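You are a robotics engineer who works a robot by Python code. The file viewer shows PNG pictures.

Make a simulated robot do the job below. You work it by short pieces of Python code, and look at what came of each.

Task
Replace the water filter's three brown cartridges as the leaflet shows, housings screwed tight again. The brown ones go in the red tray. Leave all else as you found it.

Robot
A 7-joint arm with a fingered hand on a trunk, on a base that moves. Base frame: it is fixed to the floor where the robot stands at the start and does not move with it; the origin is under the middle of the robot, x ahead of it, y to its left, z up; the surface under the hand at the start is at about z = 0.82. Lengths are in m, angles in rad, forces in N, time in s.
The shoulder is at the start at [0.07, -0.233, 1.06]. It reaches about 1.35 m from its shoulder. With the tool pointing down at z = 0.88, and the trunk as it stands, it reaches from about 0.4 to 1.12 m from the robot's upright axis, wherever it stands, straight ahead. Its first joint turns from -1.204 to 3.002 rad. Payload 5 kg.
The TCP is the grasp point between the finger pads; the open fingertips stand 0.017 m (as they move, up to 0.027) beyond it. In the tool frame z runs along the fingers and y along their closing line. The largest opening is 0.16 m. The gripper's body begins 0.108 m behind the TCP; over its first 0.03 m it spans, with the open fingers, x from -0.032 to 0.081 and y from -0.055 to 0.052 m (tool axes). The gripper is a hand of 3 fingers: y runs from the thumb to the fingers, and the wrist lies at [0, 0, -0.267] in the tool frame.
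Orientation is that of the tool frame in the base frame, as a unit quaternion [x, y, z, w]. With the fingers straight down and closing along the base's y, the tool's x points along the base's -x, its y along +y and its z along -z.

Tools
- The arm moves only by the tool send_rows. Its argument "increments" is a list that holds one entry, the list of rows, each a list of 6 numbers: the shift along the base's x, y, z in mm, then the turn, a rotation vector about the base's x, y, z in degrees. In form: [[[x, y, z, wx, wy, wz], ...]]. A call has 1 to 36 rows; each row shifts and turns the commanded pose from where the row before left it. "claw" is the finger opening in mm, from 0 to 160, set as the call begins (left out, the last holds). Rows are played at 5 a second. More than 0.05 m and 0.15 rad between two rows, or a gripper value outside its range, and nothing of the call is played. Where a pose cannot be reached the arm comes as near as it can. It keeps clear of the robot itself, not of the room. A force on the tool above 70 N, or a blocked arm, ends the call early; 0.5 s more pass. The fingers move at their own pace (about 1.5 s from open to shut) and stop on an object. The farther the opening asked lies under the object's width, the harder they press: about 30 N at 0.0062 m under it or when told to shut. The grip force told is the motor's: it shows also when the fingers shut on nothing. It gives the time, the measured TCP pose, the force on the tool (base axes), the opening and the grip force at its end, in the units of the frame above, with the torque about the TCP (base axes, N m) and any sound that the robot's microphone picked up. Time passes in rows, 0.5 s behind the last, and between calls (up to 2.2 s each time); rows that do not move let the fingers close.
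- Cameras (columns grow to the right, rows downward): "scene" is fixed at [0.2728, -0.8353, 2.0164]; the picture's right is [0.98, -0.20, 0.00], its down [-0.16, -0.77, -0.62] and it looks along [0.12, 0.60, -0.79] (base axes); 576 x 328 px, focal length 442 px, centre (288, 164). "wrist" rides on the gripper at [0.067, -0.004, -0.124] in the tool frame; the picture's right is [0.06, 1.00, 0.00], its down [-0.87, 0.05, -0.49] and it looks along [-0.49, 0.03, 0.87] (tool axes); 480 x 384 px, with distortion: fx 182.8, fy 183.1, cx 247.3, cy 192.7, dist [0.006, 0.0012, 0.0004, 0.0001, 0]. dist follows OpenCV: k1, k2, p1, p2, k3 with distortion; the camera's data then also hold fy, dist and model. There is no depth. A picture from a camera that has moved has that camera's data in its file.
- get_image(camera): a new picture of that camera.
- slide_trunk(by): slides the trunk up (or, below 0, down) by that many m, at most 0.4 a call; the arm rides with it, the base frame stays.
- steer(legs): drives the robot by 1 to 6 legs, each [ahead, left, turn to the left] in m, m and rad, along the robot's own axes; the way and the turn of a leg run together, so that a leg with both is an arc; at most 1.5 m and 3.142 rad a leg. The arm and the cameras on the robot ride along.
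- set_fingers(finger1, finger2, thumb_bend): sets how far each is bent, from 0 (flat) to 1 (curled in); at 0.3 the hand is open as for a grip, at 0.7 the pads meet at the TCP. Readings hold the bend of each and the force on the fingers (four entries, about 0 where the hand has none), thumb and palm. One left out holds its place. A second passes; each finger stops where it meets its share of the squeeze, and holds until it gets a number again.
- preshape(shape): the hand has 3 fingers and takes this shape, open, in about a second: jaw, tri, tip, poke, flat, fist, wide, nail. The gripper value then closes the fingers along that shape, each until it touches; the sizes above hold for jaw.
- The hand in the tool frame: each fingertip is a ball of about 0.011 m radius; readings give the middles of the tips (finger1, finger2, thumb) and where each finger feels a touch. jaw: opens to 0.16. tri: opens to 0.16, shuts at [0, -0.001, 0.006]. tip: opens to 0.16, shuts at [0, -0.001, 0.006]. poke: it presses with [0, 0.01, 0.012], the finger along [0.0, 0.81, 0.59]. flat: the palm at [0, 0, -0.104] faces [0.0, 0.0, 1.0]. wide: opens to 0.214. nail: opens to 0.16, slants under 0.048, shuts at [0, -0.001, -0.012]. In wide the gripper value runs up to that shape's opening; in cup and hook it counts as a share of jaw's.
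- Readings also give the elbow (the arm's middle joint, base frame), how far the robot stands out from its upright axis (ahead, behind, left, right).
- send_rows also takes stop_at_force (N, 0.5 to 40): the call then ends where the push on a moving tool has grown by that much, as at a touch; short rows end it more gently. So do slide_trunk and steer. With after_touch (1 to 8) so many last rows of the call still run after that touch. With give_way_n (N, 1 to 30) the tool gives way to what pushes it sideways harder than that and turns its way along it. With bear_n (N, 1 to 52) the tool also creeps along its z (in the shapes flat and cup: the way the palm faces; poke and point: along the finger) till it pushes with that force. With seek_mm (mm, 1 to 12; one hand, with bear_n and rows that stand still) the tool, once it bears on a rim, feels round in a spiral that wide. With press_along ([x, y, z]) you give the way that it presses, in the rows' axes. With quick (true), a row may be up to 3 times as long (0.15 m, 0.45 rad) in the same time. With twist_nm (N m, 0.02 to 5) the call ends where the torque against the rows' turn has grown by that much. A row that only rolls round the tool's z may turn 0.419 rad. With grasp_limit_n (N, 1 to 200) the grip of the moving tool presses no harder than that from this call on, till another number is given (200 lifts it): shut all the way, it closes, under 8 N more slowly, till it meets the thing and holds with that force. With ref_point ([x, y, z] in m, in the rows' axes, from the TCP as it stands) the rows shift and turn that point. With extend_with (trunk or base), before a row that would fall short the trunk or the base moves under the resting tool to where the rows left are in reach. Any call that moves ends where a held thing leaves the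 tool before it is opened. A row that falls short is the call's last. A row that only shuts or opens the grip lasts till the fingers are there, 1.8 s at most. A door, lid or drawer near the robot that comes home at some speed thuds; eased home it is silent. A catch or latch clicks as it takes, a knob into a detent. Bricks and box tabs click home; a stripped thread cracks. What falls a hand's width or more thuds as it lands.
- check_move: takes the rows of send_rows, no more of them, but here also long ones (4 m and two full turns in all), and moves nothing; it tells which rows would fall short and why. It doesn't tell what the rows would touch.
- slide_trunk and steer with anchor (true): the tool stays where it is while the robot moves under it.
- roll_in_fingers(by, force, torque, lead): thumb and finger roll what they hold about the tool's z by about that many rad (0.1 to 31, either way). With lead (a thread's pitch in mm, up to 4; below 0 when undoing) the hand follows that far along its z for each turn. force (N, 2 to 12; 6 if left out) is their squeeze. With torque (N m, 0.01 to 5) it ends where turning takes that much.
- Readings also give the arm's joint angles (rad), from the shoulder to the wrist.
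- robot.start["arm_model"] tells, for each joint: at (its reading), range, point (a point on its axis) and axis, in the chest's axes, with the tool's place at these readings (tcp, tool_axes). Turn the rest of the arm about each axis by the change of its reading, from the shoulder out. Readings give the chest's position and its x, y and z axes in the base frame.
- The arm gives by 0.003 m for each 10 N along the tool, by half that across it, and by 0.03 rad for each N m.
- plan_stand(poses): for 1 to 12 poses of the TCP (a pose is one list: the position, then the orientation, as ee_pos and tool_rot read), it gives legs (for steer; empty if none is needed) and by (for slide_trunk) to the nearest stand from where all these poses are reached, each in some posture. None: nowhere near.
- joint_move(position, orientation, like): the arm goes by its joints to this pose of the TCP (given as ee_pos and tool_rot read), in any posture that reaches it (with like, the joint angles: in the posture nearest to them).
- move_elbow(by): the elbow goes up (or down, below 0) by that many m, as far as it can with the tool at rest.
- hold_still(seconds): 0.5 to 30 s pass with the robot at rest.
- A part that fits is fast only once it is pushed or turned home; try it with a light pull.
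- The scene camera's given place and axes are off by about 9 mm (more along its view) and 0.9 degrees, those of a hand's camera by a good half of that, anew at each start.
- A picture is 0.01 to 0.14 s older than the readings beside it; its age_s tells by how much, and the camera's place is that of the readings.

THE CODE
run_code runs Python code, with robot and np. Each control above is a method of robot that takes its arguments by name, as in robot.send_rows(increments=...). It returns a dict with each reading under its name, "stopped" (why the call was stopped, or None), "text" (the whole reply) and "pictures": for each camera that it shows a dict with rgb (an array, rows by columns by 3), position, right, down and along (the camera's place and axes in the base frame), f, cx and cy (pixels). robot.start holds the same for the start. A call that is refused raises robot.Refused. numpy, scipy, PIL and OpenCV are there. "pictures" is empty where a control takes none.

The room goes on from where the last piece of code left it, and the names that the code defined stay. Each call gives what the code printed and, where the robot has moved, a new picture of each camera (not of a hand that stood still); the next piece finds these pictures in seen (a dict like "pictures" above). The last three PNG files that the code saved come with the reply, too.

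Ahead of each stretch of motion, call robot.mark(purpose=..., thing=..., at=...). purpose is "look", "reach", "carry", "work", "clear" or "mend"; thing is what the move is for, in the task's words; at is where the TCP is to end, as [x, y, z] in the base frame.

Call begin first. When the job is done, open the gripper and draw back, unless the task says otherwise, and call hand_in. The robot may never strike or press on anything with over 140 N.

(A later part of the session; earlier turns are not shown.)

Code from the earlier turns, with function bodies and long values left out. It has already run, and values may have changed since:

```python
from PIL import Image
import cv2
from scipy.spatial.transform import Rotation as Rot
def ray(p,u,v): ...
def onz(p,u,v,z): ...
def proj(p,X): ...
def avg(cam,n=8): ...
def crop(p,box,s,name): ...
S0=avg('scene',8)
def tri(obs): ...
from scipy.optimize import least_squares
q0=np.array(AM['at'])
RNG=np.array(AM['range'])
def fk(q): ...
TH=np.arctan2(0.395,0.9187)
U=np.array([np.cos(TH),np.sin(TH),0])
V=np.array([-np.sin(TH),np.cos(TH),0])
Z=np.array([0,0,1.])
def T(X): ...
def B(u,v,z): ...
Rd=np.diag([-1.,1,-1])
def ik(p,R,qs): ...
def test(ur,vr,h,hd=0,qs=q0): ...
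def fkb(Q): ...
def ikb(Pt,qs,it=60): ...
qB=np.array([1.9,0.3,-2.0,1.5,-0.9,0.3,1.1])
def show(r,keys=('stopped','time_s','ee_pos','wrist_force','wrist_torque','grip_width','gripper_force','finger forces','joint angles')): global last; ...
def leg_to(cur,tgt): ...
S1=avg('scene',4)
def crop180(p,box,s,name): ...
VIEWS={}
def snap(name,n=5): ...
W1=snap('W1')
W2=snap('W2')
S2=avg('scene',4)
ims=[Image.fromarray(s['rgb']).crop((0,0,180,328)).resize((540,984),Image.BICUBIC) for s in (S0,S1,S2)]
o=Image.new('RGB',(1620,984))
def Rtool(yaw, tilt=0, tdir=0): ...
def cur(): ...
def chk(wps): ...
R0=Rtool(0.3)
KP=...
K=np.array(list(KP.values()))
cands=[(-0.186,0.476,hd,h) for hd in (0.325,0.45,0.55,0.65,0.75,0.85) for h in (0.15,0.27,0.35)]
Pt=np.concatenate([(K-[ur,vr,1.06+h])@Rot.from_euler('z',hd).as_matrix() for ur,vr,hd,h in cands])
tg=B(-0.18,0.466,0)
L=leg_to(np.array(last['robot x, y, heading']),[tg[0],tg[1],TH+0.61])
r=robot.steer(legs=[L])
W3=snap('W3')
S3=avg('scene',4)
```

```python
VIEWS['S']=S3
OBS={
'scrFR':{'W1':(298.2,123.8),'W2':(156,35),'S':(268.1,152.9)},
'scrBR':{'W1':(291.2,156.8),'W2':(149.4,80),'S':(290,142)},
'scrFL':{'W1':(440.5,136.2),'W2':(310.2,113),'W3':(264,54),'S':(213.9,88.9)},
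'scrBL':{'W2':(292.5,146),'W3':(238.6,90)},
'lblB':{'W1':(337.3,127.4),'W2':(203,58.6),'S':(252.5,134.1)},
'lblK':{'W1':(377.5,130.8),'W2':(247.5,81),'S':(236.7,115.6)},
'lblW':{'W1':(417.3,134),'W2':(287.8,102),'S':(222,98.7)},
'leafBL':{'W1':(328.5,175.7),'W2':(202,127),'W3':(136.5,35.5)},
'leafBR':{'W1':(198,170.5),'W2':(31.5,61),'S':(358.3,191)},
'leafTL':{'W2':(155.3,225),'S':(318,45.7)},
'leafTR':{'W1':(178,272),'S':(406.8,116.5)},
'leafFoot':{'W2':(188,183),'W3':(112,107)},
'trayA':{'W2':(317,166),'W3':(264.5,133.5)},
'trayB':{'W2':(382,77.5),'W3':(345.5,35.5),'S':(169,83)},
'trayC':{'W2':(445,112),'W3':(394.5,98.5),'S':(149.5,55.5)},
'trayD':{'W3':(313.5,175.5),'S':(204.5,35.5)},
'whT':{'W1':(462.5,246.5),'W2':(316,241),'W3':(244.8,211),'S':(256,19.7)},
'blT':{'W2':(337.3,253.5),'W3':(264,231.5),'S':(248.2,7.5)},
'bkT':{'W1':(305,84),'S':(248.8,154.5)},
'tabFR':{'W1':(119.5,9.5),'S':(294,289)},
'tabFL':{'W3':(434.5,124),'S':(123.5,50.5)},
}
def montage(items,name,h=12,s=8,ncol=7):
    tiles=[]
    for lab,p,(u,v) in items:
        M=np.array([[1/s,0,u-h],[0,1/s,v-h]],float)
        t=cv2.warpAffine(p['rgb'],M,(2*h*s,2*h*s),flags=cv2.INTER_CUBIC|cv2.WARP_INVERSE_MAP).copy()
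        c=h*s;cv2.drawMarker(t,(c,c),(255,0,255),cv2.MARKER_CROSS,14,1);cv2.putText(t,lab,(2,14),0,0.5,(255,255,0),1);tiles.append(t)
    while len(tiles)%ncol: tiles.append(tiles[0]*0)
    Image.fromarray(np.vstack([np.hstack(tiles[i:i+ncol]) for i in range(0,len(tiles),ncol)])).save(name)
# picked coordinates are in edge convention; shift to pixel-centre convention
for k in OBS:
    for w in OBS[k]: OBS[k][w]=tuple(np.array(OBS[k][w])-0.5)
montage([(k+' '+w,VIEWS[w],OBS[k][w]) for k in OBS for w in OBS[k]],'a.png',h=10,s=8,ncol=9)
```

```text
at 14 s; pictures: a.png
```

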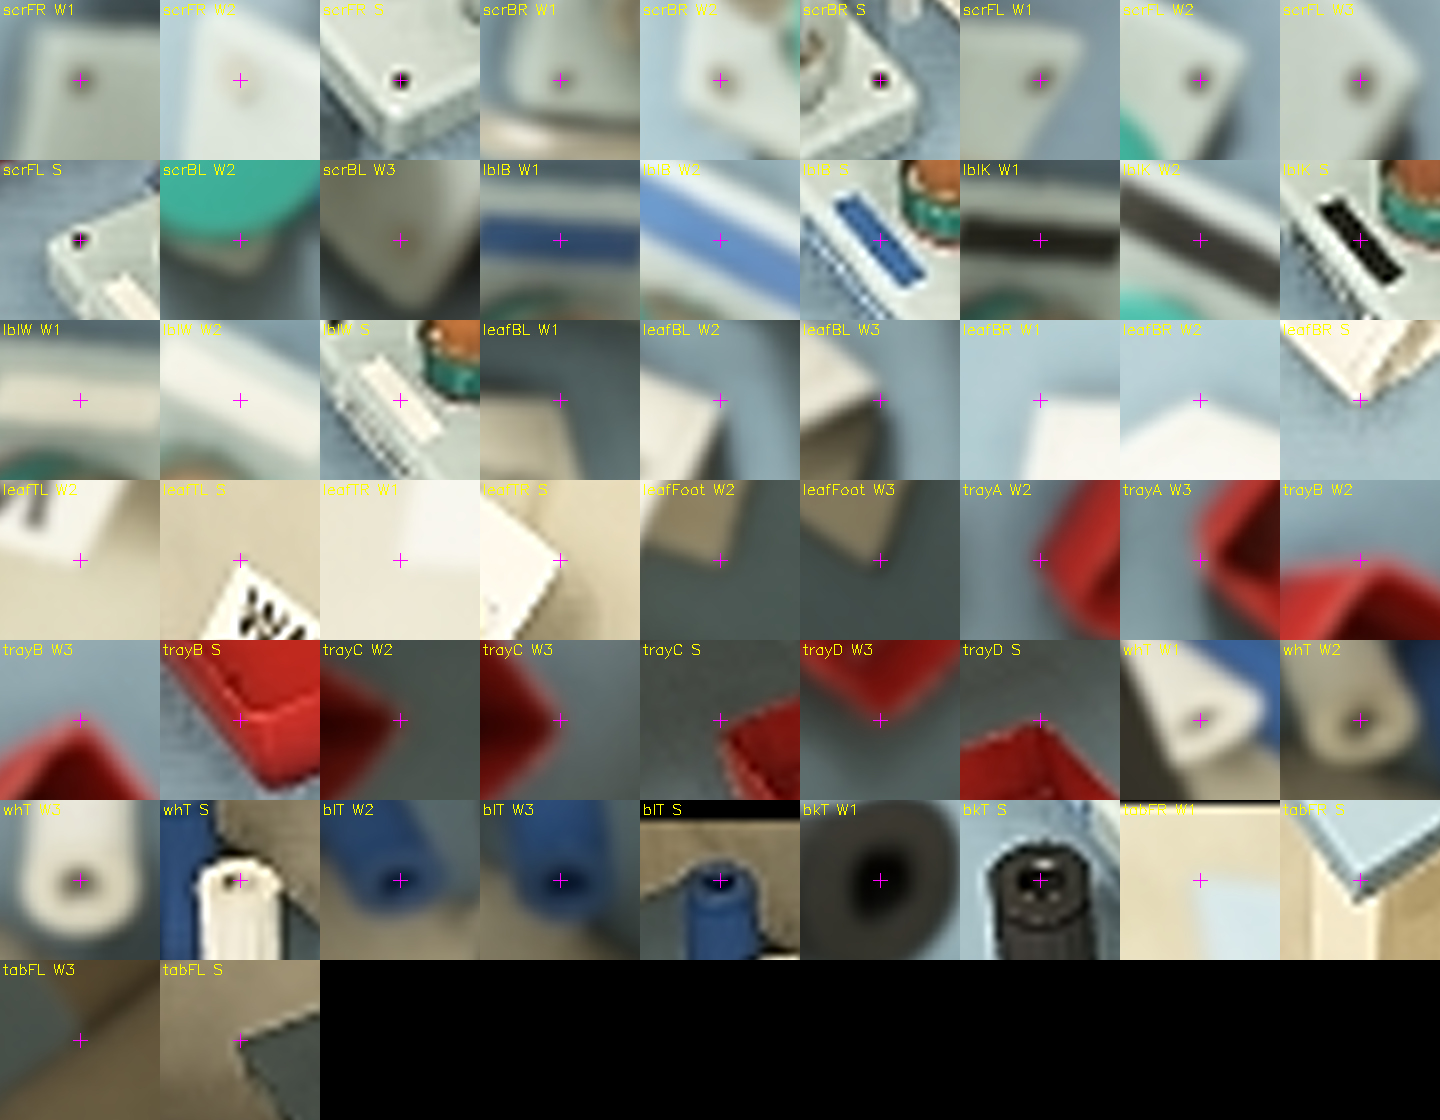

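```python
OBS['trayA']['W2']=(316.5,165.5);OBS['trayA']['W3']=(264,132);OBS['trayB']['S']=(171.5,83);OBS['trayB']['W2']=(383,77);del OBS['scrBL']['W2'];del OBS['scrBL']
OBS['leafBL']['W3']=(136,34.5)
CAL=np.zeros(12)
def corr(p,c=None,scene=None):
    c=CAL if c is None else c
    sc=('dist' not in p)
    d=c[6:12] if sc else c[:6]
    A=np.array([p['right'],p['down'],p['along']],float).T
    uu,ss,vv=np.linalg.svd(A);A=uu@vv
    A2=A@Rot.from_rotvec(d[3:]).as_matrix()
    q=dict(p);q['position']=np.array(p['position'])+A@d[:3];q['right'],q['down'],q['along']=A2.T
    return q
WT={}
def BA(extra=None):
    global CAL,PTS
    names=list(OBS)
    X0=np.array([tri([(corr(VIEWS[w]),*OBS[k][w]) for w in OBS[k]])[0] for k in names])
    def f(x):
        c=x[:12];X=x[12:].reshape(-1,3);cs={w:corr(VIEWS[w],c) for w in VIEWS};r=[]
        for k,P in zip(names,X):
            for w,o in OBS[k].items():
                s=0.35 if k.startswith(('scr','lbl')) else (1.2 if k.startswith('tray') else 0.6)
                r+=list((proj(cs[w],P)-o)/s)
        r+=list(c/np.r_[[0.003]*3,[0.006]*3,[0.007]*3,[0.01]*3])
        if extra: r+=list(extra(c))
        return np.array(r)
    s=least_squares(f,np.r_[CAL,X0.ravel()],loss='soft_l1',x_scale=0.01)
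    CAL=s.x[:12];PTS=dict(zip(names,s.x[12:].reshape(-1,3)))
    cov=np.linalg.inv(s.jac.T@s.jac);sd=np.sqrt(np.diag(cov))
    print('cal',CAL,'\nsd',sd[:12],'rms',np.sqrt(np.mean(s.fun**2)))
    for i,k in enumerate(names):
        print(k,T(PTS[k]),sd[12+3*i:15+3*i],{w:tuple((proj(corr(VIEWS[w]),PTS[k])-o).round(1)) for w,o in OBS[k].items()}.__repr__().replace('np.float64',''))
BA()
```

```text
cal [ 0.     -0.0001 -0.0003 -0.0024 -0.0035  0.0032  0.0002 -0.0066  0.0071
  0.0046  0.0106  0.0127] 
sd [0.0026 0.0026 0.0029 0.005  0.0038 0.0026 0.0054 0.0067 0.0067 0.0046
 0.0041 0.0044] rms 0.44274447114641574
scrFR [ 0.4307 -0.0457  0.859 ] [0.0036 0.0031 0.0036] {'W1': ((0.1), (0.2)), 'W2': ((0.1), (-0.2)), 'S': ((0.3), (0.1))}
scrBR [ 0.5199 -0.0486  0.8593] [0.0039 0.0034 0.0036] {'W1': ((0.0), (0.0)), 'W2': ((0.1), (-0.1)), 'S': ((0.2), (-0.0))}
scrFL [0.4392 0.3414 0.8603] [0.0033 0.0028 0.0043] {'W1': ((0.1), (-0.2)), 'W2': ((-0.0), (-0.2)), 'W3': ((-0.1), (0.2)), 'S': ((0.1), (-0.1))}
lblB [0.4329 0.0581 0.8603] [0.0035 0.003  0.0037] {'W1': ((-0.1), (-0.1)), 'W2': ((-0.0), (0.0)), 'S': ((-0.1), (-0.1))}
lblK [0.4351 0.167  0.861 ] [0.0034 0.003  0.0039] {'W1': ((0.0), (-0.1)), 'W2': ((-0.0), (0.1)), 'S': ((0.0), (-0.0))}
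lblW [0.4379 0.2773 0.8594] [0.0034 0.0031 0.0045] {'W1': ((-0.2), (0.1)), 'W2': ((0.3), (-0.2)), 'S': ((0.1), (-0.2))}
leafBL [0.5863 0.0901 0.8261] [0.0043 0.0037 0.0046] {'W1': ((-0.4), (0.2)), 'W2': ((0.4), (0.8)), 'W3': ((0.2), (-0.6))}
leafBR [ 0.5924 -0.3274  0.8266] [0.0048 0.0041 0.004 ] {'W1': ((-0.2), (0.1)), 'W2': ((-0.0), (0.1)), 'S': ((-0.4), (0.1))}
leafTL [0.7366 0.0915 1.0829] [0.0046 0.0036 0.004 ] {'W2': ((0.0), (-0.0)), 'S': ((0.0), (-0.0))}
leafTR [ 0.7429 -0.3249  1.0816] [0.0054 0.004  0.0042] {'W1': ((-0.0), (-0.0)), 'S': ((0.0), (-0.0))}
leafFoot [0.7775 0.0904 0.8167] [0.0072 0.0042 0.0084] {'W2': ((0.2), (-0.3)), 'W3': ((-0.2), (0.2))}
trayA [0.5692 0.4635 0.8064] [0.0048 0.0077 0.019 ] {'W2': ((-0.5), (0.5)), 'W3': ((0.6), (-0.3))}
trayB [0.3132 0.4543 0.8714] [0.0041 0.0033 0.0069] {'W2': ((0.2), (0.1)), 'W3': ((-0.7), (-0.1)), 'S': ((-1.6), (-0.1))}
trayC [0.3167 0.6384 0.881 ] [0.0055 0.0055 0.0089] {'W2': ((0.7), (0.1)), 'W3': ((-0.2), (0.0)), 'S': ((0.9), (0.9))}
trayD [0.5675 0.6426 0.8743] [0.0047 0.0095 0.0121] {'W3': ((0.1), (-0.0)), 'S': ((0.2), (0.0))}
whT [0.7613 0.5366 0.9321] [0.0047 0.0052 0.0055] {'W1': ((-0.0), (-0.1)), 'W2': ((0.2), (0.2)), 'W3': ((-0.4), (0.2)), 'S': ((-0.4), (0.4))}
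blT [0.7818 0.6293 0.935 ] [0.0052 0.0082 0.0081] {'W2': ((-0.3), (0.3)), 'W3': ((0.1), (-0.0)), 'S': ((-0.3), (0.2))}
bkT [ 0.3439 -0.0678  0.9339] [0.0032 0.0033 0.0058] {'W1': ((-0.0), (0.0)), 'S': ((-0.1), (-0.0))}
tabFR [ 0.2276 -0.4719  0.8172] [0.0039 0.0036 0.0049] {'W1': ((-0.2), (0.2)), 'S': ((-0.4), (0.0))}
tabFL [0.2593 0.818  0.8239] [0.0043 0.0047 0.0067] {'W3': ((0.0), (0.0)), 'S': ((0.1), (0.0))}
at 14 s; pictures: none, as the robot has not moved
```

```python
def contour(score,thr,seed,box=None,s=4):
    big=cv2.resize(score.astype(np.float32),None,fx=s,fy=s,interpolation=cv2.INTER_CUBIC)
    m=(big>thr).astype(np.uint8)
    n,lab=cv2.connectedComponents(m);l=lab[int(seed[1]*s),int(seed[0]*s)]
    cs,_=cv2.findContours((lab==l).astype(np.uint8),cv2.RETR_EXTERNAL,cv2.CHAIN_APPROX_NONE)
    c=max(cs,key=len)[:,0].astype(float)
    c=(c+0.5)/s-0.5
    ctr=c.mean(0);d=c-ctr;c=c+d/np.linalg.norm(d,axis=1)[:,None]*0.5/s
    return c[::3]
ANG=np.linspace(0,2*np.pi,72,endpoint=False)
def circ(c,r,z): return np.c_[c[0]+r*np.cos(ANG),c[1]+r*np.sin(ANG),np.full(len(ANG),z)]
from scipy.spatial import ConvexHull
def hull_dist(p,X,pts):
    uv=proj(p,X);h=ConvexHull(uv);return (pts@h.equations[:,:2].T+h.equations[:,2]).max(1)
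def teal(p):
    a=p['rgb'].astype(float);return (a[...,1]-a[...,0])-np.maximum(0,a[...,2]-a[...,1])*2
CT={}
for w,k,seed in [('W2',2,(177,76)),('W2',1,(237,105)),('W2',0,(291,129)),('W3',0,(220,33)),('W1',0,(462,170))]:
    sc=teal(VIEWS[w]);CT[w,k]=contour(sc,0.55*sc[seed[1],seed[0]],seed)
def f(x):
    r=[]
    for (w,k),c in CT.items():
        cc=x[3+2*k:5+2*k];r+=list(hull_dist(corr(VIEWS[w]),np.r_[circ(cc,x[0],x[1]),circ(cc,x[0],x[1]-x[2])],c))
    return np.array(r)
x0=np.r_[0.028,1.0,0.02,B(0.48,0.275,0)[:2],B(0.477,0.167,0)[:2],B(0.475,0.057,0)[:2]]
s=least_squares(f,x0,loss='soft_l1',f_scale=0.3,x_scale=0.01);x=s.x
print(x[:3],np.sqrt(np.mean(s.fun**2)))
ST=[np.r_[x[3+2*k:5+2*k],x[1]] for k in range(3)]
for c in ST: print(T(c),c)
def overlay(p,curves,box,s,name=None,rot=False):
    x0,y0,x1,y1=box
    im=cv2.resize(p['rgb'][y0:y1,x0:x1],None,fx=s,fy=s,interpolation=cv2.INTER_CUBIC).copy()
    q=corr(p)
    for X in curves:
        uv=(proj(q,np.atleast_2d(X))+0.5-[x0,y0])*s
        for a in uv: cv2.circle(im,(int(a[0]),int(a[1])),1,(255,0,255),-1)
    if rot: im=im[::-1,::-1].copy()
    if name: Image.fromarray(im).save(name)
    return im
cv=[circ(c,x[0],x[1]) for c in ST]+[circ(c,x[0],x[1]-x[2]) for c in ST]+[circ(c,x[0],0.861) for c in ST]
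overlay(S3,cv,(205,50,300,165),9,'a.png');overlay(W2,cv,(130,20,330,160),6,'b.png');overlay(W1,cv,(280,110,480,200),6,'c.png');
```

```text
[0.028  1.0063 0.0158] 0.4250590736760414
[0.4832 0.2761 1.0063] [0.3349 0.4445 1.0063]
[0.4811 0.1667 1.0063] [0.3761 0.3432 1.0063]
[0.4786 0.0566 1.0063] [0.4174 0.241  1.0063]
at 14 s; pictures: a.png, b.png, c.png
```

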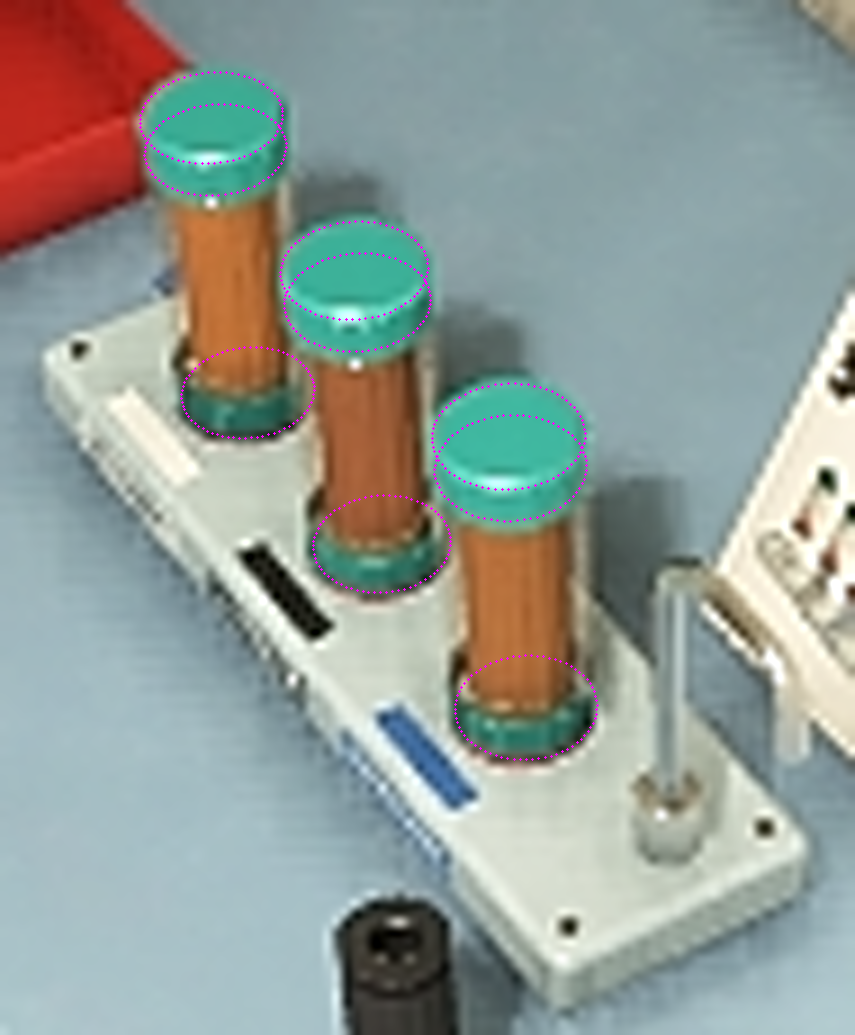

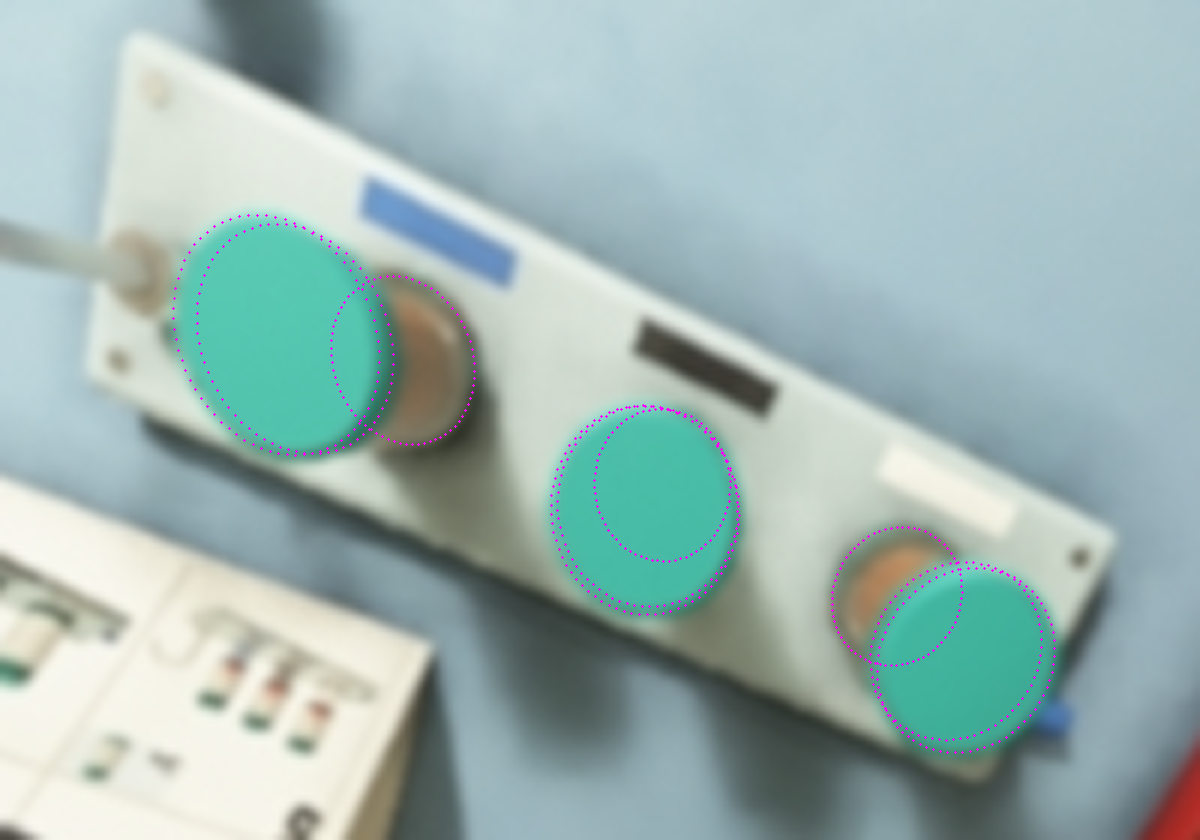

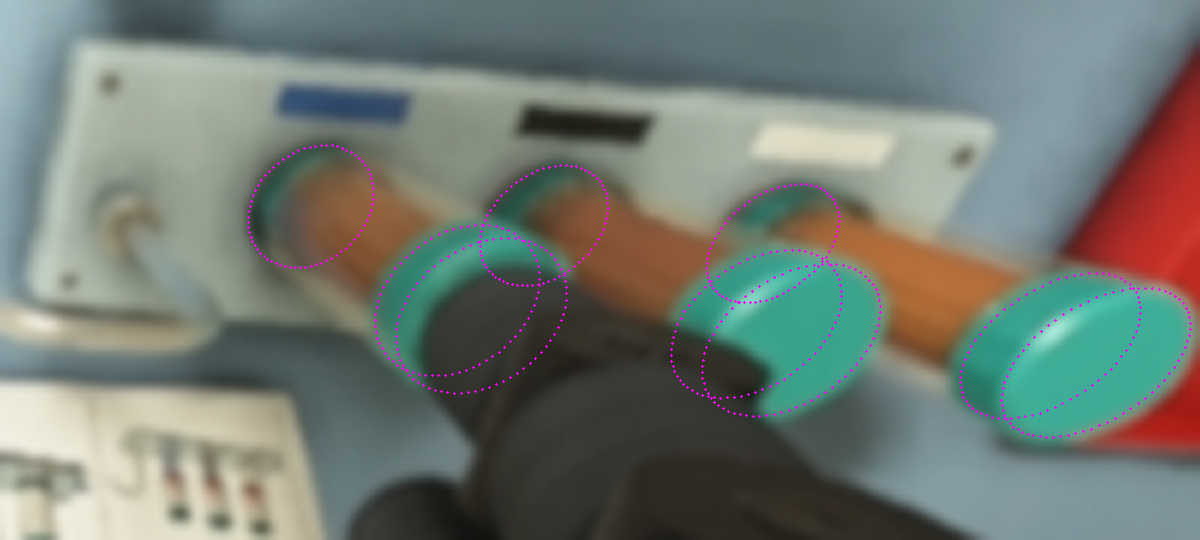

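```python
YAW=0.606
RD=Rot.from_euler('z',TH)*Rot.from_matrix(Rd)
def Rof(yaw,tv=(0,0)):
    # tv: lean of the fingers toward table (u,v), rad
    d=tv[0]*U+tv[1]*V
    return Rot.from_rotvec(np.cross(-Z,d))*Rot.from_euler('z',yaw)*RD
def state():
    global YAW
    p,R=cur();z=R.apply([0,0,1]);ax=np.cross(-Z,z);s=np.linalg.norm(ax);rv=ax/s*np.arcsin(min(s,1)) if s>1e-9 else ax*0
    d=np.cross(rv,-Z)
    y=(Rot.from_rotvec(-rv)*R*RD.inv()).as_rotvec()[2]
    q7=last['joint angles'][6]
    ref=0.606+0.808-q7-0.4
    y+=2*np.pi*np.round((ref-y)/(2*np.pi));YAW=y
    return np.r_[T(p),y,d@U,d@V]
def plan(wps,v=0.04,w=0.14,acc=0.015,blend=0.04,s0=None):
    s0=state() if s0 is None else s0
    W=[s0]
    for a in wps:
        a=list(a)
        if len(a)==3:a+=[W[-1][3]]
        if len(a)==4:a+=[0,0]
        W.append(np.array([W[-1][i] if x is None else x for i,x in enumerate(a)],float))
    W=np.array(W)
    def ln(d): return np.maximum(np.linalg.norm(d[...,:3],axis=-1),np.linalg.norm(d[...,3:],axis=-1)*v/w)
    pts=[W[0]]
    for i in range(1,len(W)-1):
        a,b=W[i-1]-W[i],W[i+1]-W[i];la,lb=np.linalg.norm(a[:3]),np.linalg.norm(b[:3])
        bl=blend[i-1] if hasattr(blend,'__len__') else blend
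        A=W[i]+a*min(0.5,bl/max(la,1e-6));C=W[i]+b*min(0.5,bl/max(lb,1e-6))
        for t in np.linspace(0,1,12): pts.append((1-t)**2*A+2*t*(1-t)*W[i]+t*t*C)
    pts.append(W[-1]);pts=np.array(pts)
    S=np.r_[0,np.cumsum(ln(np.diff(pts,axis=0))+1e-9)];Lt=S[-1]
    n=1
    while True:
        k=np.arange(n);pr=np.minimum(v,acc*np.minimum(k+0.7,n-k-0.4))
        if pr.sum()>=Lt:break
        n+=1
    ss=np.r_[0,np.cumsum(pr)]*Lt/pr.sum()
    X=np.array([np.interp(ss,S,pts[:,j]) for j in range(6)]).T
    rows=[]
    for a,b in zip(X[:-1],X[1:]):
        rows.append([float(x) for x in np.r_[(B(*b[:3])-B(*a[:3]))*1000,np.degrees((Rof(b[3],b[4:])*Rof(a[3],a[4:]).inv()).as_rotvec())]])
    return rows
def send(rows,**kw):
    for i in range(0,len(rows),36):
        r=robot.send_rows(increments=[rows[i:i+36]],**kw);show(r)
        if r['stopped']:break
    print('   state',state());return r
def go(wps,v=0.04,w=0.14,acc=0.015,blend=0.04,check=True,**kw):
    rows=plan(wps,v,w,acc,blend)
    if check:
        t=robot.check_move(increments=[rows[:36]])['text']
        if 'short' in t.split('\n')[0] and 'would fall short' in t: print('NOT MOVED',t);return
    return send(rows,**kw)
def mark(p,thing,at): robot.mark(purpose=p,thing=thing,at=[float(x) for x in B(*at[:3])])
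print(state())
c=T(ST[0])
rows=plan([(c[0],c[1],1.065,-1.45)]);print(len(rows));print(robot.check_move(increments=[rows])['text'])
mark('reach','housing of the white stage',(c[0],c[1],1.0))
r=send(rows,claw=85);print(r['fingertips'])
W4=snap('W4');crop(W4,(0,0,480,384),2.5,'a.png')
```

```text
[ 0.5689  0.398   1.2434  0.6107 -0.006  -0.0006]
18
every row is in reach
fingertips at the last pose, as now bent (base frame): [[0.403, 0.5, 1.06], [0.418, 0.474, 1.06], [0.253, 0.396, 1.061]]
TCP(table) [0.4793 0.2748 1.0659] | time_s: 18.3 | wrist_force: [0.0, 0.7, 0.6] | wrist_torque: [-0.01, -0.02, 0.0] | grip_width: 0.0845 | gripper_force: 0.1 | finger forces: [0.0, 0.0, 0.0, 0.0, 0.1, 0.1] | joint angles: [0.101, 2.032, -0.19, 2.382, -1.183, 0.257, 2.857] | joints allow a turn about the tool's z of: [0.175, -5.76] | robot x, y, heading: [-0.3496, 0.3616, 1.012] | stops so far: 1
   state [ 0.4793  0.2748  1.0659 -1.4533 -0.0044 -0.0008]
[[0.0157, 0.0531, 0.0062], [-0.0155, 0.0525, 0.0062], [-0.0005, -0.054, 0.0052]]
at 18 s; pictures: scene, wrist, a.png
```

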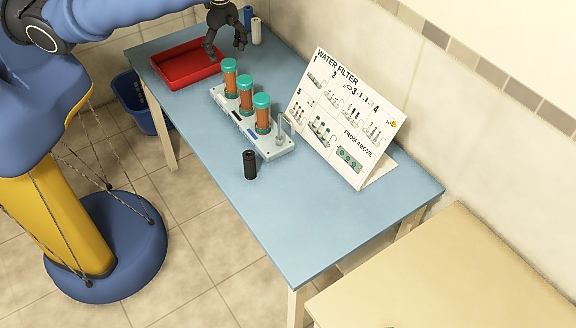

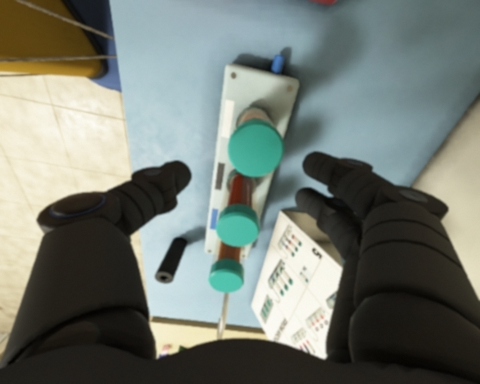

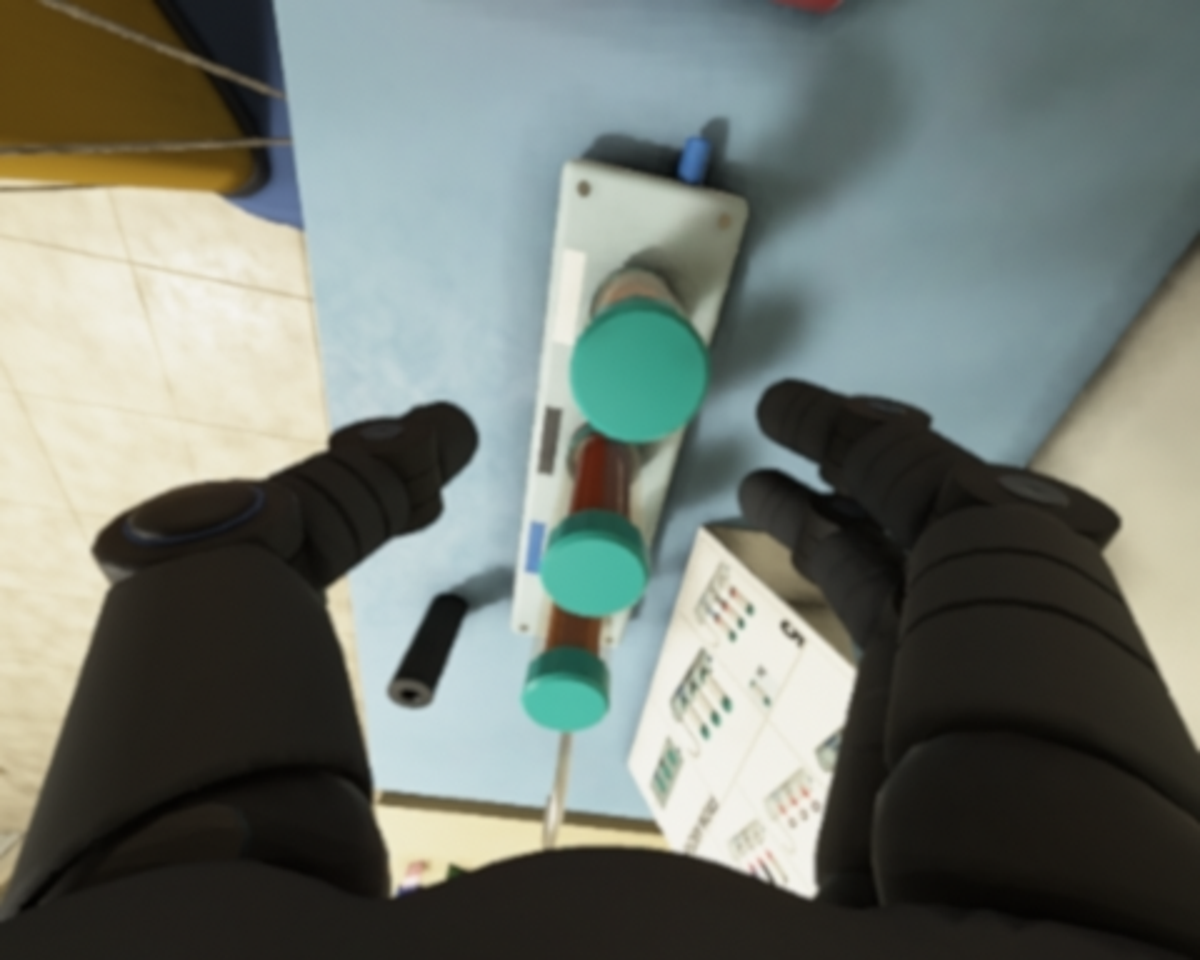

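```python
def blob(p,uv,r=3,sign=-1):
    g=p['rgb'].astype(float).mean(2);u,v=uv
    for it in range(4):
        yy,xx=np.mgrid[int(round(v))-r-1:int(round(v))+r+2,int(round(u))-r-1:int(round(u))+r+2]
        a=g[yy,xx]*sign;d=np.hypot(xx-u,yy-v)
        bg=np.median(a[(d>r-0.7)&(d<r+0.8)]);w=np.clip(a-bg-0.25*(a[d<r].max()-bg),0,None)*(d<r)
        u,v=(w*xx).sum()/w.sum(),(w*yy).sum()/w.sum()
    return (float(u),float(v))
OBS['scrFL']['W4']=blob(W4,(233,75),4)
OBS['scrBL']={'W4':blob(W4,(289,88),4),'W3':blob(W3,(238.5,89.5),3)}
OBS['scrFR']['W4']=blob(W4,(209,250.5),2)
OBS['scrBR']['W4']=blob(W4,(243,255.5),2)
OBS['lblK']['W4']=(219.5,176)
OBS['leafBL']['W4']=(280,209.3)
OBS['leafBR']['W4']=(250.7,305)
OBS['bkT']['W4']=(163.8,276.5)
OBS['tabFR']['W4']=(151.5,315.5)
for k in ('scrFL','scrFR','scrBR'):
    for w in OBS[k]:
        if w not in('W4',) and not (k=='scrFR' and w=='W2'): OBS[k][w]=blob(VIEWS[w],OBS[k][w],3 if w!='S' else 2)
montage([(k+' '+w,VIEWS[w],OBS[k][w]) for k in OBS for w in OBS[k] if w=='W4' or k.startswith('scr')],'a.png',h=10,s=8,ncol=9)
BA()
sc=teal(W4)
for k,seed in [(0,(255,150)),(1,(237,228)),(2,(226,278))]: CT['W4',k]=contour(sc,0.55*sc[seed[1],seed[0]],seed)
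def fitst():
    global ST,HR,HZ
    def f(x):
        r=[]
        for (w,k),c in CT.items():
            cc=x[3+2*k:5+2*k];r+=list(hull_dist(corr(VIEWS[w]),np.r_[circ(cc,x[0],x[1]),circ(cc,x[0],x[1]-x[2])],c))
        return np.array(r)
    s=least_squares(f,x0,loss='soft_l1',f_scale=0.3,x_scale=0.01);x=s.x
    print(x[:3],np.sqrt(np.mean(s.fun**2)));HR,HZ=x[:2]
    ST=[np.r_[x[3+2*k:5+2*k],x[1]] for k in range(3)]
    for c in ST: print(T(c))
    return x
x=fitst()
cv=[circ(c,x[0],x[1]) for c in ST]+[circ(c,x[0],x[1]-x[2]) for c in ST]+[circ(c,x[0],0.861) for c in ST]
overlay(W4,cv,(150,50,330,300),4,'b.png');
```

```text
cal [ 0.0031  0.0042  0.0011 -0.0122 -0.0028 -0.0031  0.0032 -0.005   0.0061
  0.0095  0.0125  0.0029] 
sd [0.0014 0.0022 0.0031 0.0028 0.0026 0.0016 0.0056 0.0061 0.0055 0.0041
 0.0037 0.0034] rms 0.6448225043291594
scrFR [ 0.4399 -0.0415  0.857 ] [0.0007 0.0007 0.0037] {'W1': ((-0.0), (0.0)), 'W2': ((0.2), (-0.2)), 'S': ((0.2), (-0.1)), 'W4': ((0.1), (0.0))}
scrBR [ 0.5296 -0.0431  0.8571] [0.0008 0.0007 0.0037] {'W1': ((-0.1), (-0.2)), 'W2': ((0.2), (-0.2)), 'S': ((0.0), (-0.1)), 'W4': ((0.4), (0.2))}
scrFL [0.4462 0.3482 0.8574] [0.0006 0.0005 0.0041] {'W1': ((0.0), (-0.1)), 'W2': ((0.2), (-0.2)), 'W3': ((-0.6), (0.1)), 'S': ((0.2), (-0.0)), 'W4': ((-0.1), (-0.0))}
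lblB [0.4414 0.0627 0.858 ] [0.0007 0.0007 0.0038] {'W1': ((-0.1), (0.0)), 'W2': ((0.0), (-0.0)), 'S': ((-0.1), (-0.1))}
lblK [0.4432 0.1736 0.8563] [0.0007 0.0008 0.0038] {'W1': ((-0.1), (-0.1)), 'W2': ((0.5), (0.4)), 'S': ((-0.0), (0.2)), 'W4': ((-0.1), (0.3))}
lblW [0.4451 0.2833 0.8568] [0.0009 0.0016 0.0045] {'W1': ((-0.2), (0.1)), 'W2': ((0.4), (-0.3)), 'S': ((0.2), (-0.2))}
leafBL [0.5956 0.0964 0.8235] [0.0014 0.0012 0.0043] {'W1': ((-0.4), (-0.0)), 'W2': ((0.8), (0.6)), 'W3': ((0.0), (-0.3)), 'W4': ((-0.0), (0.1))}
leafBR [ 0.6046 -0.3242  0.825 ] [0.0016 0.0015 0.0041] {'W1': ((0.0), (-0.0)), 'W2': ((0.0), (0.1)), 'S': ((-0.3), (0.3)), 'W4': ((0.2), (0.3))}
leafTL [0.744  0.0978 1.0853] [0.0026 0.0014 0.0044] {'W2': ((0.0), (-0.1)), 'S': ((0.1), (-0.1))}
leafTR [ 0.7528 -0.3207  1.0848] [0.0033 0.0016 0.0045] {'W1': ((-0.0), (-0.1)), 'S': ((0.0), (-0.1))}
leafFoot [0.7888 0.0967 0.8139] [0.0061 0.0022 0.0104] {'W2': ((0.4), (-0.8)), 'W3': ((-0.4), (0.4))}
trayA [0.5762 0.4716 0.8051] [0.0028 0.0068 0.0181] {'W2': ((-0.4), (0.4)), 'W3': ((0.4), (-0.2))}
trayB [0.3183 0.4605 0.8683] [0.0033 0.0023 0.0068] {'W2': ((0.3), (-0.0)), 'W3': ((-1.1), (0.0)), 'S': ((-1.6), (-0.2))}
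trayC [0.3205 0.6458 0.8783] [0.0047 0.0048 0.0085] {'W2': ((0.9), (-0.1)), 'W3': ((-0.5), (0.1)), 'S': ((0.8), (0.7))}
trayD [0.5726 0.6526 0.8724] [0.0031 0.009  0.012 ] {'W3': ((0.1), (-0.0)), 'S': ((0.1), (0.0))}
whT [0.7683 0.5464 0.9328] [0.0015 0.0042 0.0053] {'W1': ((0.0), (-0.1)), 'W2': ((0.2), (-0.1)), 'W3': ((-0.6), (0.3)), 'S': ((-0.3), (0.3))}
blT [0.7884 0.6401 0.936 ] [0.0024 0.0071 0.0077] {'W2': ((-0.2), (0.1)), 'W3': ((0.0), (0.1)), 'S': ((-0.3), (0.1))}
bkT [ 0.352  -0.0632  0.9278] [0.001  0.0012 0.0038] {'W1': ((0.1), (0.3)), 'S': ((-0.2), (0.4)), 'W4': ((-0.1), (0.1))}
tabFR [ 0.2391 -0.4722  0.816 ] [0.0016 0.0019 0.005 ] {'W1': ((-0.6), (0.5)), 'S': ((-0.2), (-0.2)), 'W4': ((-1.6), (-1.5))}
tabFL [0.2615 0.8266 0.8204] [0.0036 0.0037 0.0064] {'W3': ((-0.1), (-0.1)), 'S': ((-0.2), (-0.2))}
scrBL [0.5358 0.3469 0.8593] [0.0011 0.0006 0.0076] {'W4': ((-0.0), (-0.1)), 'W3': ((-0.1), (-0.0))}
[0.0284 1.0057 0.0057] 1.0339725236867154
[0.4895 0.2817 1.0057]
[0.4878 0.1719 1.0057]
[0.4859 0.0618 1.0057]
at 18 s; pictures: a.png, b.png
```

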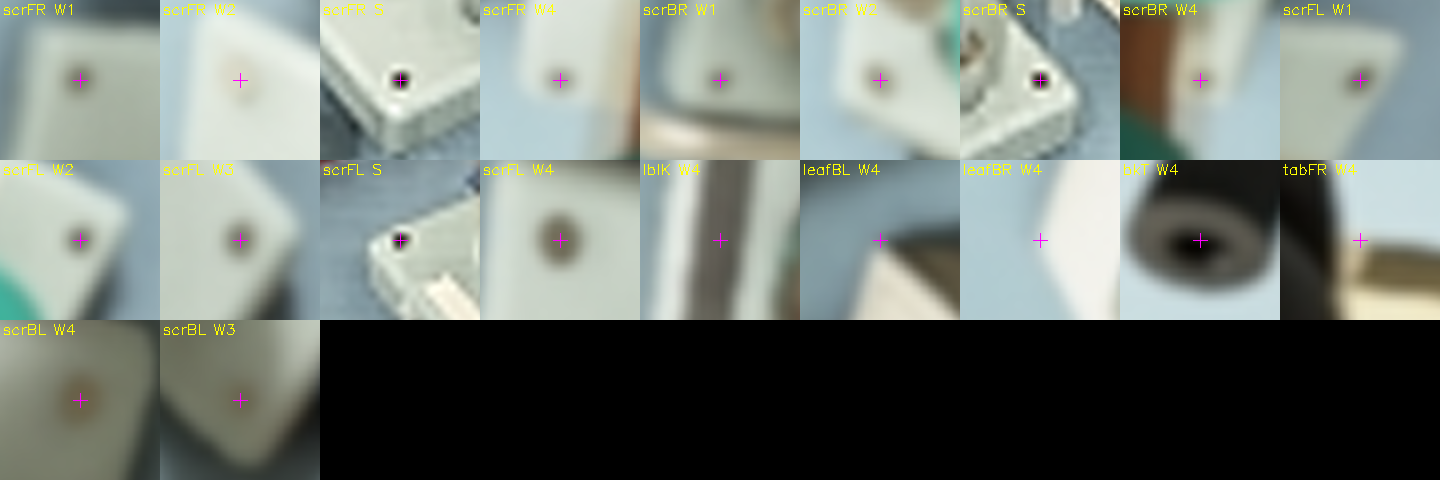

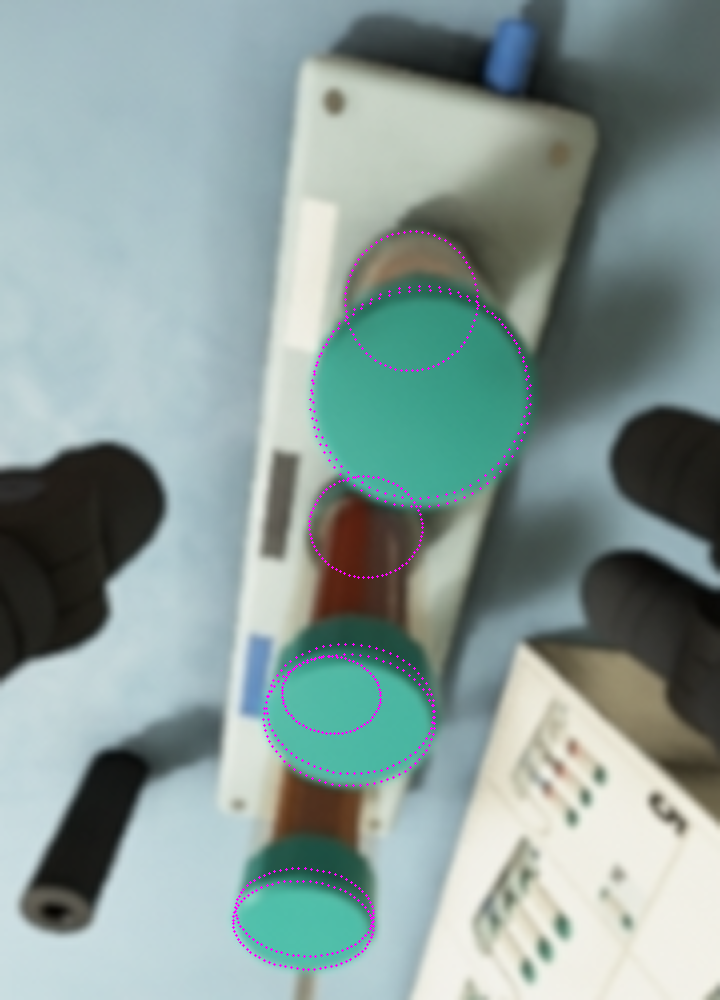

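```python
def teal(p):
    a=p['rgb'].astype(float);return ((a[...,1]-a[...,0])-np.maximum(0,a[...,2]-a[...,1])*2)
def rad_edges(p,model_pts,score,rng=3.0,keep=None):
    # edge points near the outline of the projected model: steepest fall of score going outward
    from scipy.ndimage import map_coordinates
    uv=proj(corr(p),model_pts);h=ConvexHull(uv);P=uv[h.vertices];P=np.r_[P,P[:1]]
    S=np.r_[0,np.cumsum(np.linalg.norm(np.diff(P,axis=0),axis=1))];ss=np.arange(0,S[-1],2.0)
    f=lambda s:np.c_[np.interp(s%S[-1],S,P[:,0]),np.interp(s%S[-1],S,P[:,1])]
    Q=f(ss);t=f(ss+1.5)-f(ss-1.5);t/=np.linalg.norm(t,axis=1)[:,None];n=np.c_[t[:,1],-t[:,0]]
    n*=np.sign(((Q-Q.mean(0))*n).sum(1))[:,None]
    k=np.arange(-rng-1,rng+1.01,0.25);out=[]
    for a,b in zip(Q,n):
        if keep and not keep(a,b):continue
        L=a+k[:,None]*b;g=-np.gradient(map_coordinates(score,[L[:,1],L[:,0]],order=3,mode='nearest'))
        i=4+np.argmax(g[4:-4]);w=np.clip(g-0.5*g[i],0,None)*(np.abs(k-k[i])<2)
        if g[i]>0.8: out.append(a+b*(w*k).sum()/w.sum())
    return np.array(out)
x0=np.r_[0.029,1.006,0.02,np.array(ST)[:,:2].ravel()]
for it in range(2):
    for (w,k) in list(CT):
        CT[w,k]=rad_edges(VIEWS[w],np.r_[circ(ST[k],x0[0],x0[1]),circ(ST[k],x0[0],x0[1]-x0[2])],teal(VIEWS[w]))
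    x0=x=fitst()
cv=[circ(c,x[0],x[1]) for c in ST]+[circ(c,x[0],x[1]-x[2]) for c in ST]+[circ(c,x[0],0.858) for c in ST]
for w in ('W1','W2','W3','W4'):
    p=VIEWS[w];print(w,Rot.from_quat(p['q']).inv().apply(p['position']-p['ee']))
def ball(c,r=0.011):
    d=c-corr(W4)['position'];d/=np.linalg.norm(d);a=np.cross(d,Z);a/=np.linalg.norm(a);b=np.cross(d,a)
    return c+r*(np.outer(np.cos(ANG),a)+np.outer(np.sin(ANG),b))
tips=np.array([[0.015,0.0525,0.006],[-0.015,0.0525,0.006],[0,-0.054,0.005]])
cv+=[ball(W4['ee']+Rot.from_quat(W4['q']).apply(t)) for t in tips]
overlay(W4,cv,(140,90,360,300),5,'b.png');
```

```text
[0.0281 1.0068 0.0214] 0.5638530306922762
[0.4895 0.2823 1.0068]
[0.4877 0.1725 1.0068]
[0.486  0.0619 1.0068]
[0.0281 1.0068 0.0215] 0.5695203523160006
[0.4895 0.2823 1.0068]
[0.4877 0.1725 1.0068]
[0.486  0.062  1.0068]
W1 [ 0.0666 -0.0044 -0.124 ]
W2 [ 0.0653 -0.0061 -0.1256]
W3 [ 0.0678 -0.0034 -0.1237]
W4 [ 0.0666 -0.0028 -0.1242]
at 18 s; pictures: b.png
```

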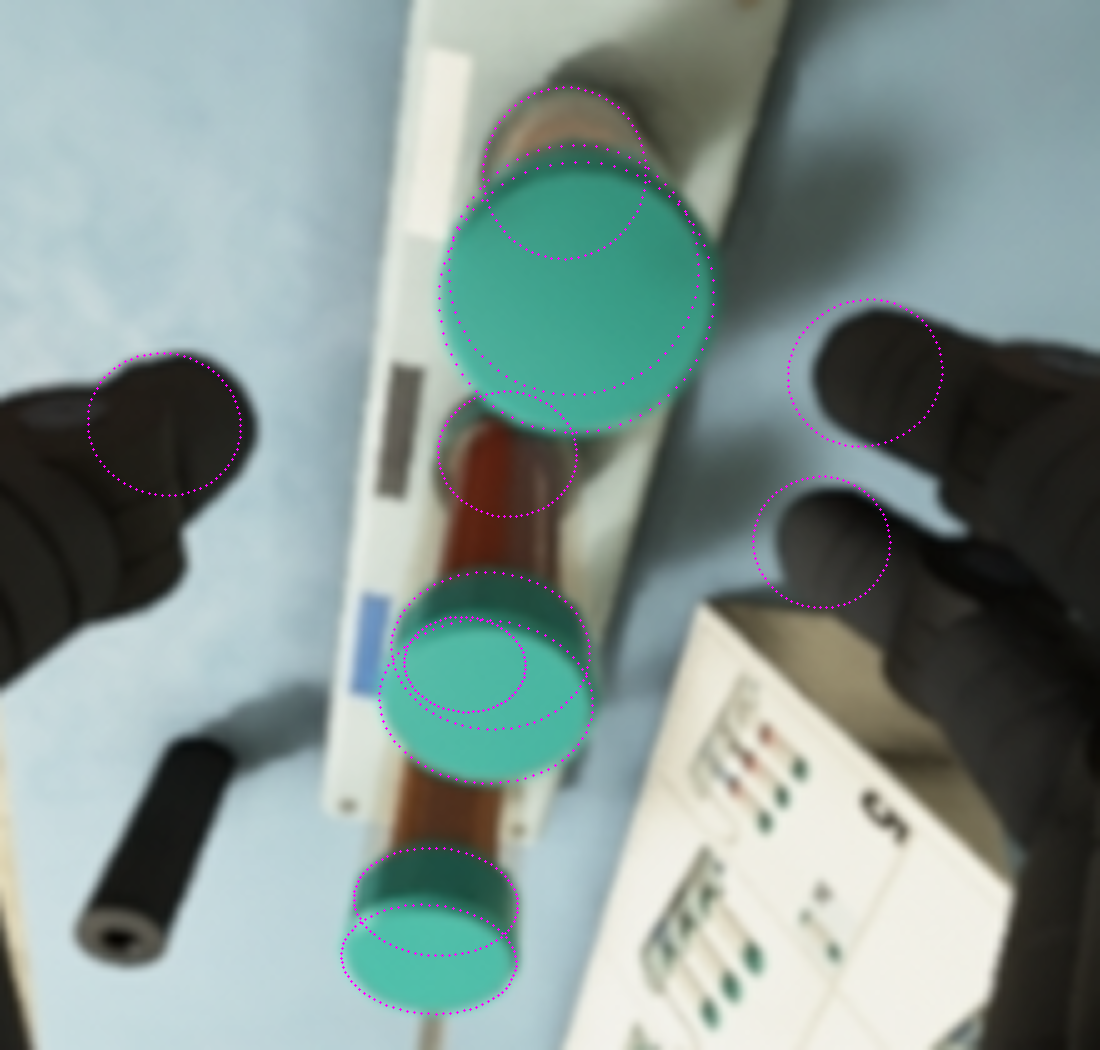

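```python
def mount(r):
    p=r['pictures']['wrist'];R=Rot.from_quat(r['tool_rot']);A=np.array([p['right'],p['down'],p['along']]).T
    return R.inv().apply(p['position']-np.array(r['ee_pos'])),(R.inv()*Rot.from_matrix(A)).as_rotvec()
print(mount(robot.start));print(mount(last));print(last['pictures']['wrist']['position'],W4['position'],seen['wrist']['position'])
g=robot.get_image(camera='wrist');print(g['text'],g['taken'],g['pictures']['wrist']['position'])
print(last['ee_pos'],last['tool_rot'])
for w in ('W1','W2','W3','W4'):
    p=VIEWS[w];print(w,(Rot.from_quat(p['q']).inv()*Rot.from_matrix(np.array([p['right'],p['down'],p['along']]).T)).as_rotvec())
```

```text
(array([ 0.0667, -0.0055, -0.1235]), array([-0.4131, -0.387 ,  1.4725]))
Traceback (most recent call last):
  File "code21", line 4, in <module>
    print(mount(robot.start));print(mount(last));print(last['pictures']['wrist']['position'],W4['position'],seen['wrist']['position'])
                                    ~~~~~^^^^^^
  File "code21", line 2, in mount
    p=r['pictures']['wrist'];R=Rot.from_quat(r['tool_rot']);A=np.array([p['right'],p['down'],p['along']]).T
      ~~~~~~~~~~~~~^^^^^^^^^
KeyError: 'wrist'
at 18 s; pictures: none, as the robot has not moved
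```

```python
print(W4['position'],seen['wrist']['position'])
g=robot.get_image(camera='wrist');print(g['text'],g['taken'],g['pictures']['wrist']['position'])
print(last['ee_pos'],last['tool_rot'],last.keys())
for w in ('W1','W2','W3','W4'):
    p=VIEWS[w];print(w,(Rot.from_quat(p['q']).inv()*Rot.from_matrix(np.array([p['right'],p['down'],p['along']]).T)).as_rotvec())
r=robot.check_move(increments=[[[0,0,0,0,0,0]]]);print(r['text'],r.keys())
```

```text
[0.2965 0.4984 1.1901] [0.2965 0.4984 1.1901]
taken  [0.2965 0.4984 1.1901]
[0.3318, 0.4418, 1.0659] [0.5, 0.866, -0.002, -0.001] dict_keys(['stopped', 'text', 'time_s', 'ee_pos', 'tool_rot', 'wrist_force', 'wrist_torque', 'grip_width', 'gripper_force', 'shape', 'bend', 'finger forces', 'fingertips', 'joint angles', 'elbow', "joints allow a turn about the tool's z of", 'trunk travel left (down, up)', 'robot x, y, heading', 'stands out', 'chest position', 'chest axes', 'stops so far', 'pictures'])
W1 [-0.4121 -0.3882  1.4725]
W2 [-0.4122 -0.3864  1.4707]
W3 [-0.4109 -0.3894  1.4735]
W4 [-0.4102 -0.3845  1.4726]
every row is in reach
fingertips at the last pose, as now bent (base frame): [[0.371, 0.481, 1.06], [0.386, 0.455, 1.06], [0.286, 0.415, 1.061]] dict_keys(['stopped', 'text', 'every row is in reach', 'fingertips at the last pose, as now bent (base frame)', 'pictures'])
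at 18 s; pictures: scene, wrist
```

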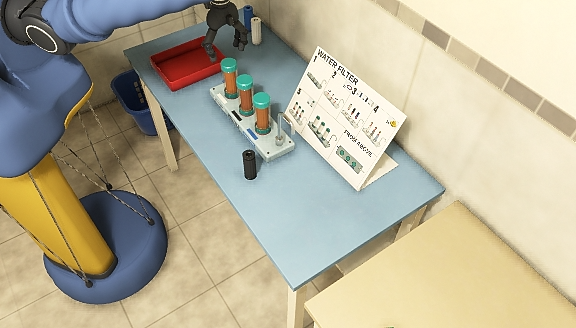

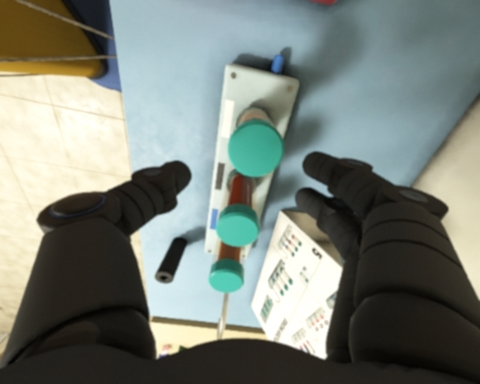

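```python
MP=np.array([0.0666,-0.0044,-0.1241]);MR=Rot.from_rotvec([-0.4117,-0.387,1.4724])
def pose_of(p):
    R=Rot.from_matrix(np.array([p['right'],p['down'],p['along']]).T)*MR.inv();return np.array(p['position'])-R.apply(MP),R
def cur(): return pose_of(robot.get_image(camera='wrist')['pictures']['wrist'])
def snap(name,n=4):
    robot.get_image(camera='wrist')
    p=avg('wrist',n);p['ee'],R=pose_of(p);p['q']=R.as_quat();VIEWS[name]=p;return p
def still(n=3,**kw): return send([[0]*6]*n,**kw)
print(state())
c=T(ST[0])
r=go([(c[0],c[1],1.035,-1.45),(c[0],c[1],1.002,-1.45)],v=0.02,acc=0.008,check=False)
W5=snap('W5')
r=still(5,claw=45);print(r['fingertips'])
W6=snap('W6')
o=np.hstack([overlay(w,[circ(ST[0],HR,HZ)],(150,90,350,270),4) for w in (W5,W6)]);Image.fromarray(o).save('a.png')
```

```text
[ 0.4809  0.2754  1.0658 -1.4529 -0.0042  0.0018]
TCP(table) [0.4897 0.2807 1.0031] | time_s: 19.8 | wrist_force: [-0.2, 0.1, -0.4] | wrist_torque: [-0.02, -0.02, 0.02] | grip_width: 0.0845 | gripper_force: 0.0 | finger forces: [0.0, 0.0, 0.0, 0.1, 0.1, 0.0] | joint angles: [-0.052, 1.955, -0.152, 2.36, -1.162, 0.122, 2.857] | joints allow a turn about the tool's z of: [0.175, -5.76] | robot x, y, heading: [-0.3496, 0.3616, 1.012] | stops so far: 1
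   state [ 0.4901  0.2814  1.0032 -1.4531  0.0016 -0.0062]
TCP(table) [0.4884 0.2804 1.0025] | time_s: 21.8 | wrist_force: [-2.0, -2.9, -0.1] | mean force: [-1.52, -1.69, -0.07] | wrist_torque: [0.03, -0.03, 0.03] | grip_width: 0.0512 | gripper_force: 30.6 | finger forces: [12.3, 12.1, 0.1, 0.1, 27.8, 0.0] | touch: [[0.0124, 0.0282, 0.0058], [-0.0116, 0.0259, 0.0047], [0.0021, -0.0284, 0.0046]] | joint angles: [-0.052, 1.955, -0.152, 2.361, -1.162, 0.119, 2.857] | joints allow a turn about the tool's z of: [0.175, -5.76] | robot x, y, heading: [-0.3496, 0.3616, 1.012] | stops so far: 1
   state [ 0.4893  0.2803  1.0026 -1.4519  0.0011 -0.0057]
[[0.0148, 0.0346, 0.0055], [-0.0147, 0.033, 0.0048], [0.0, -0.0378, 0.0033]]
at 22 s; pictures: scene, wrist, a.png
```

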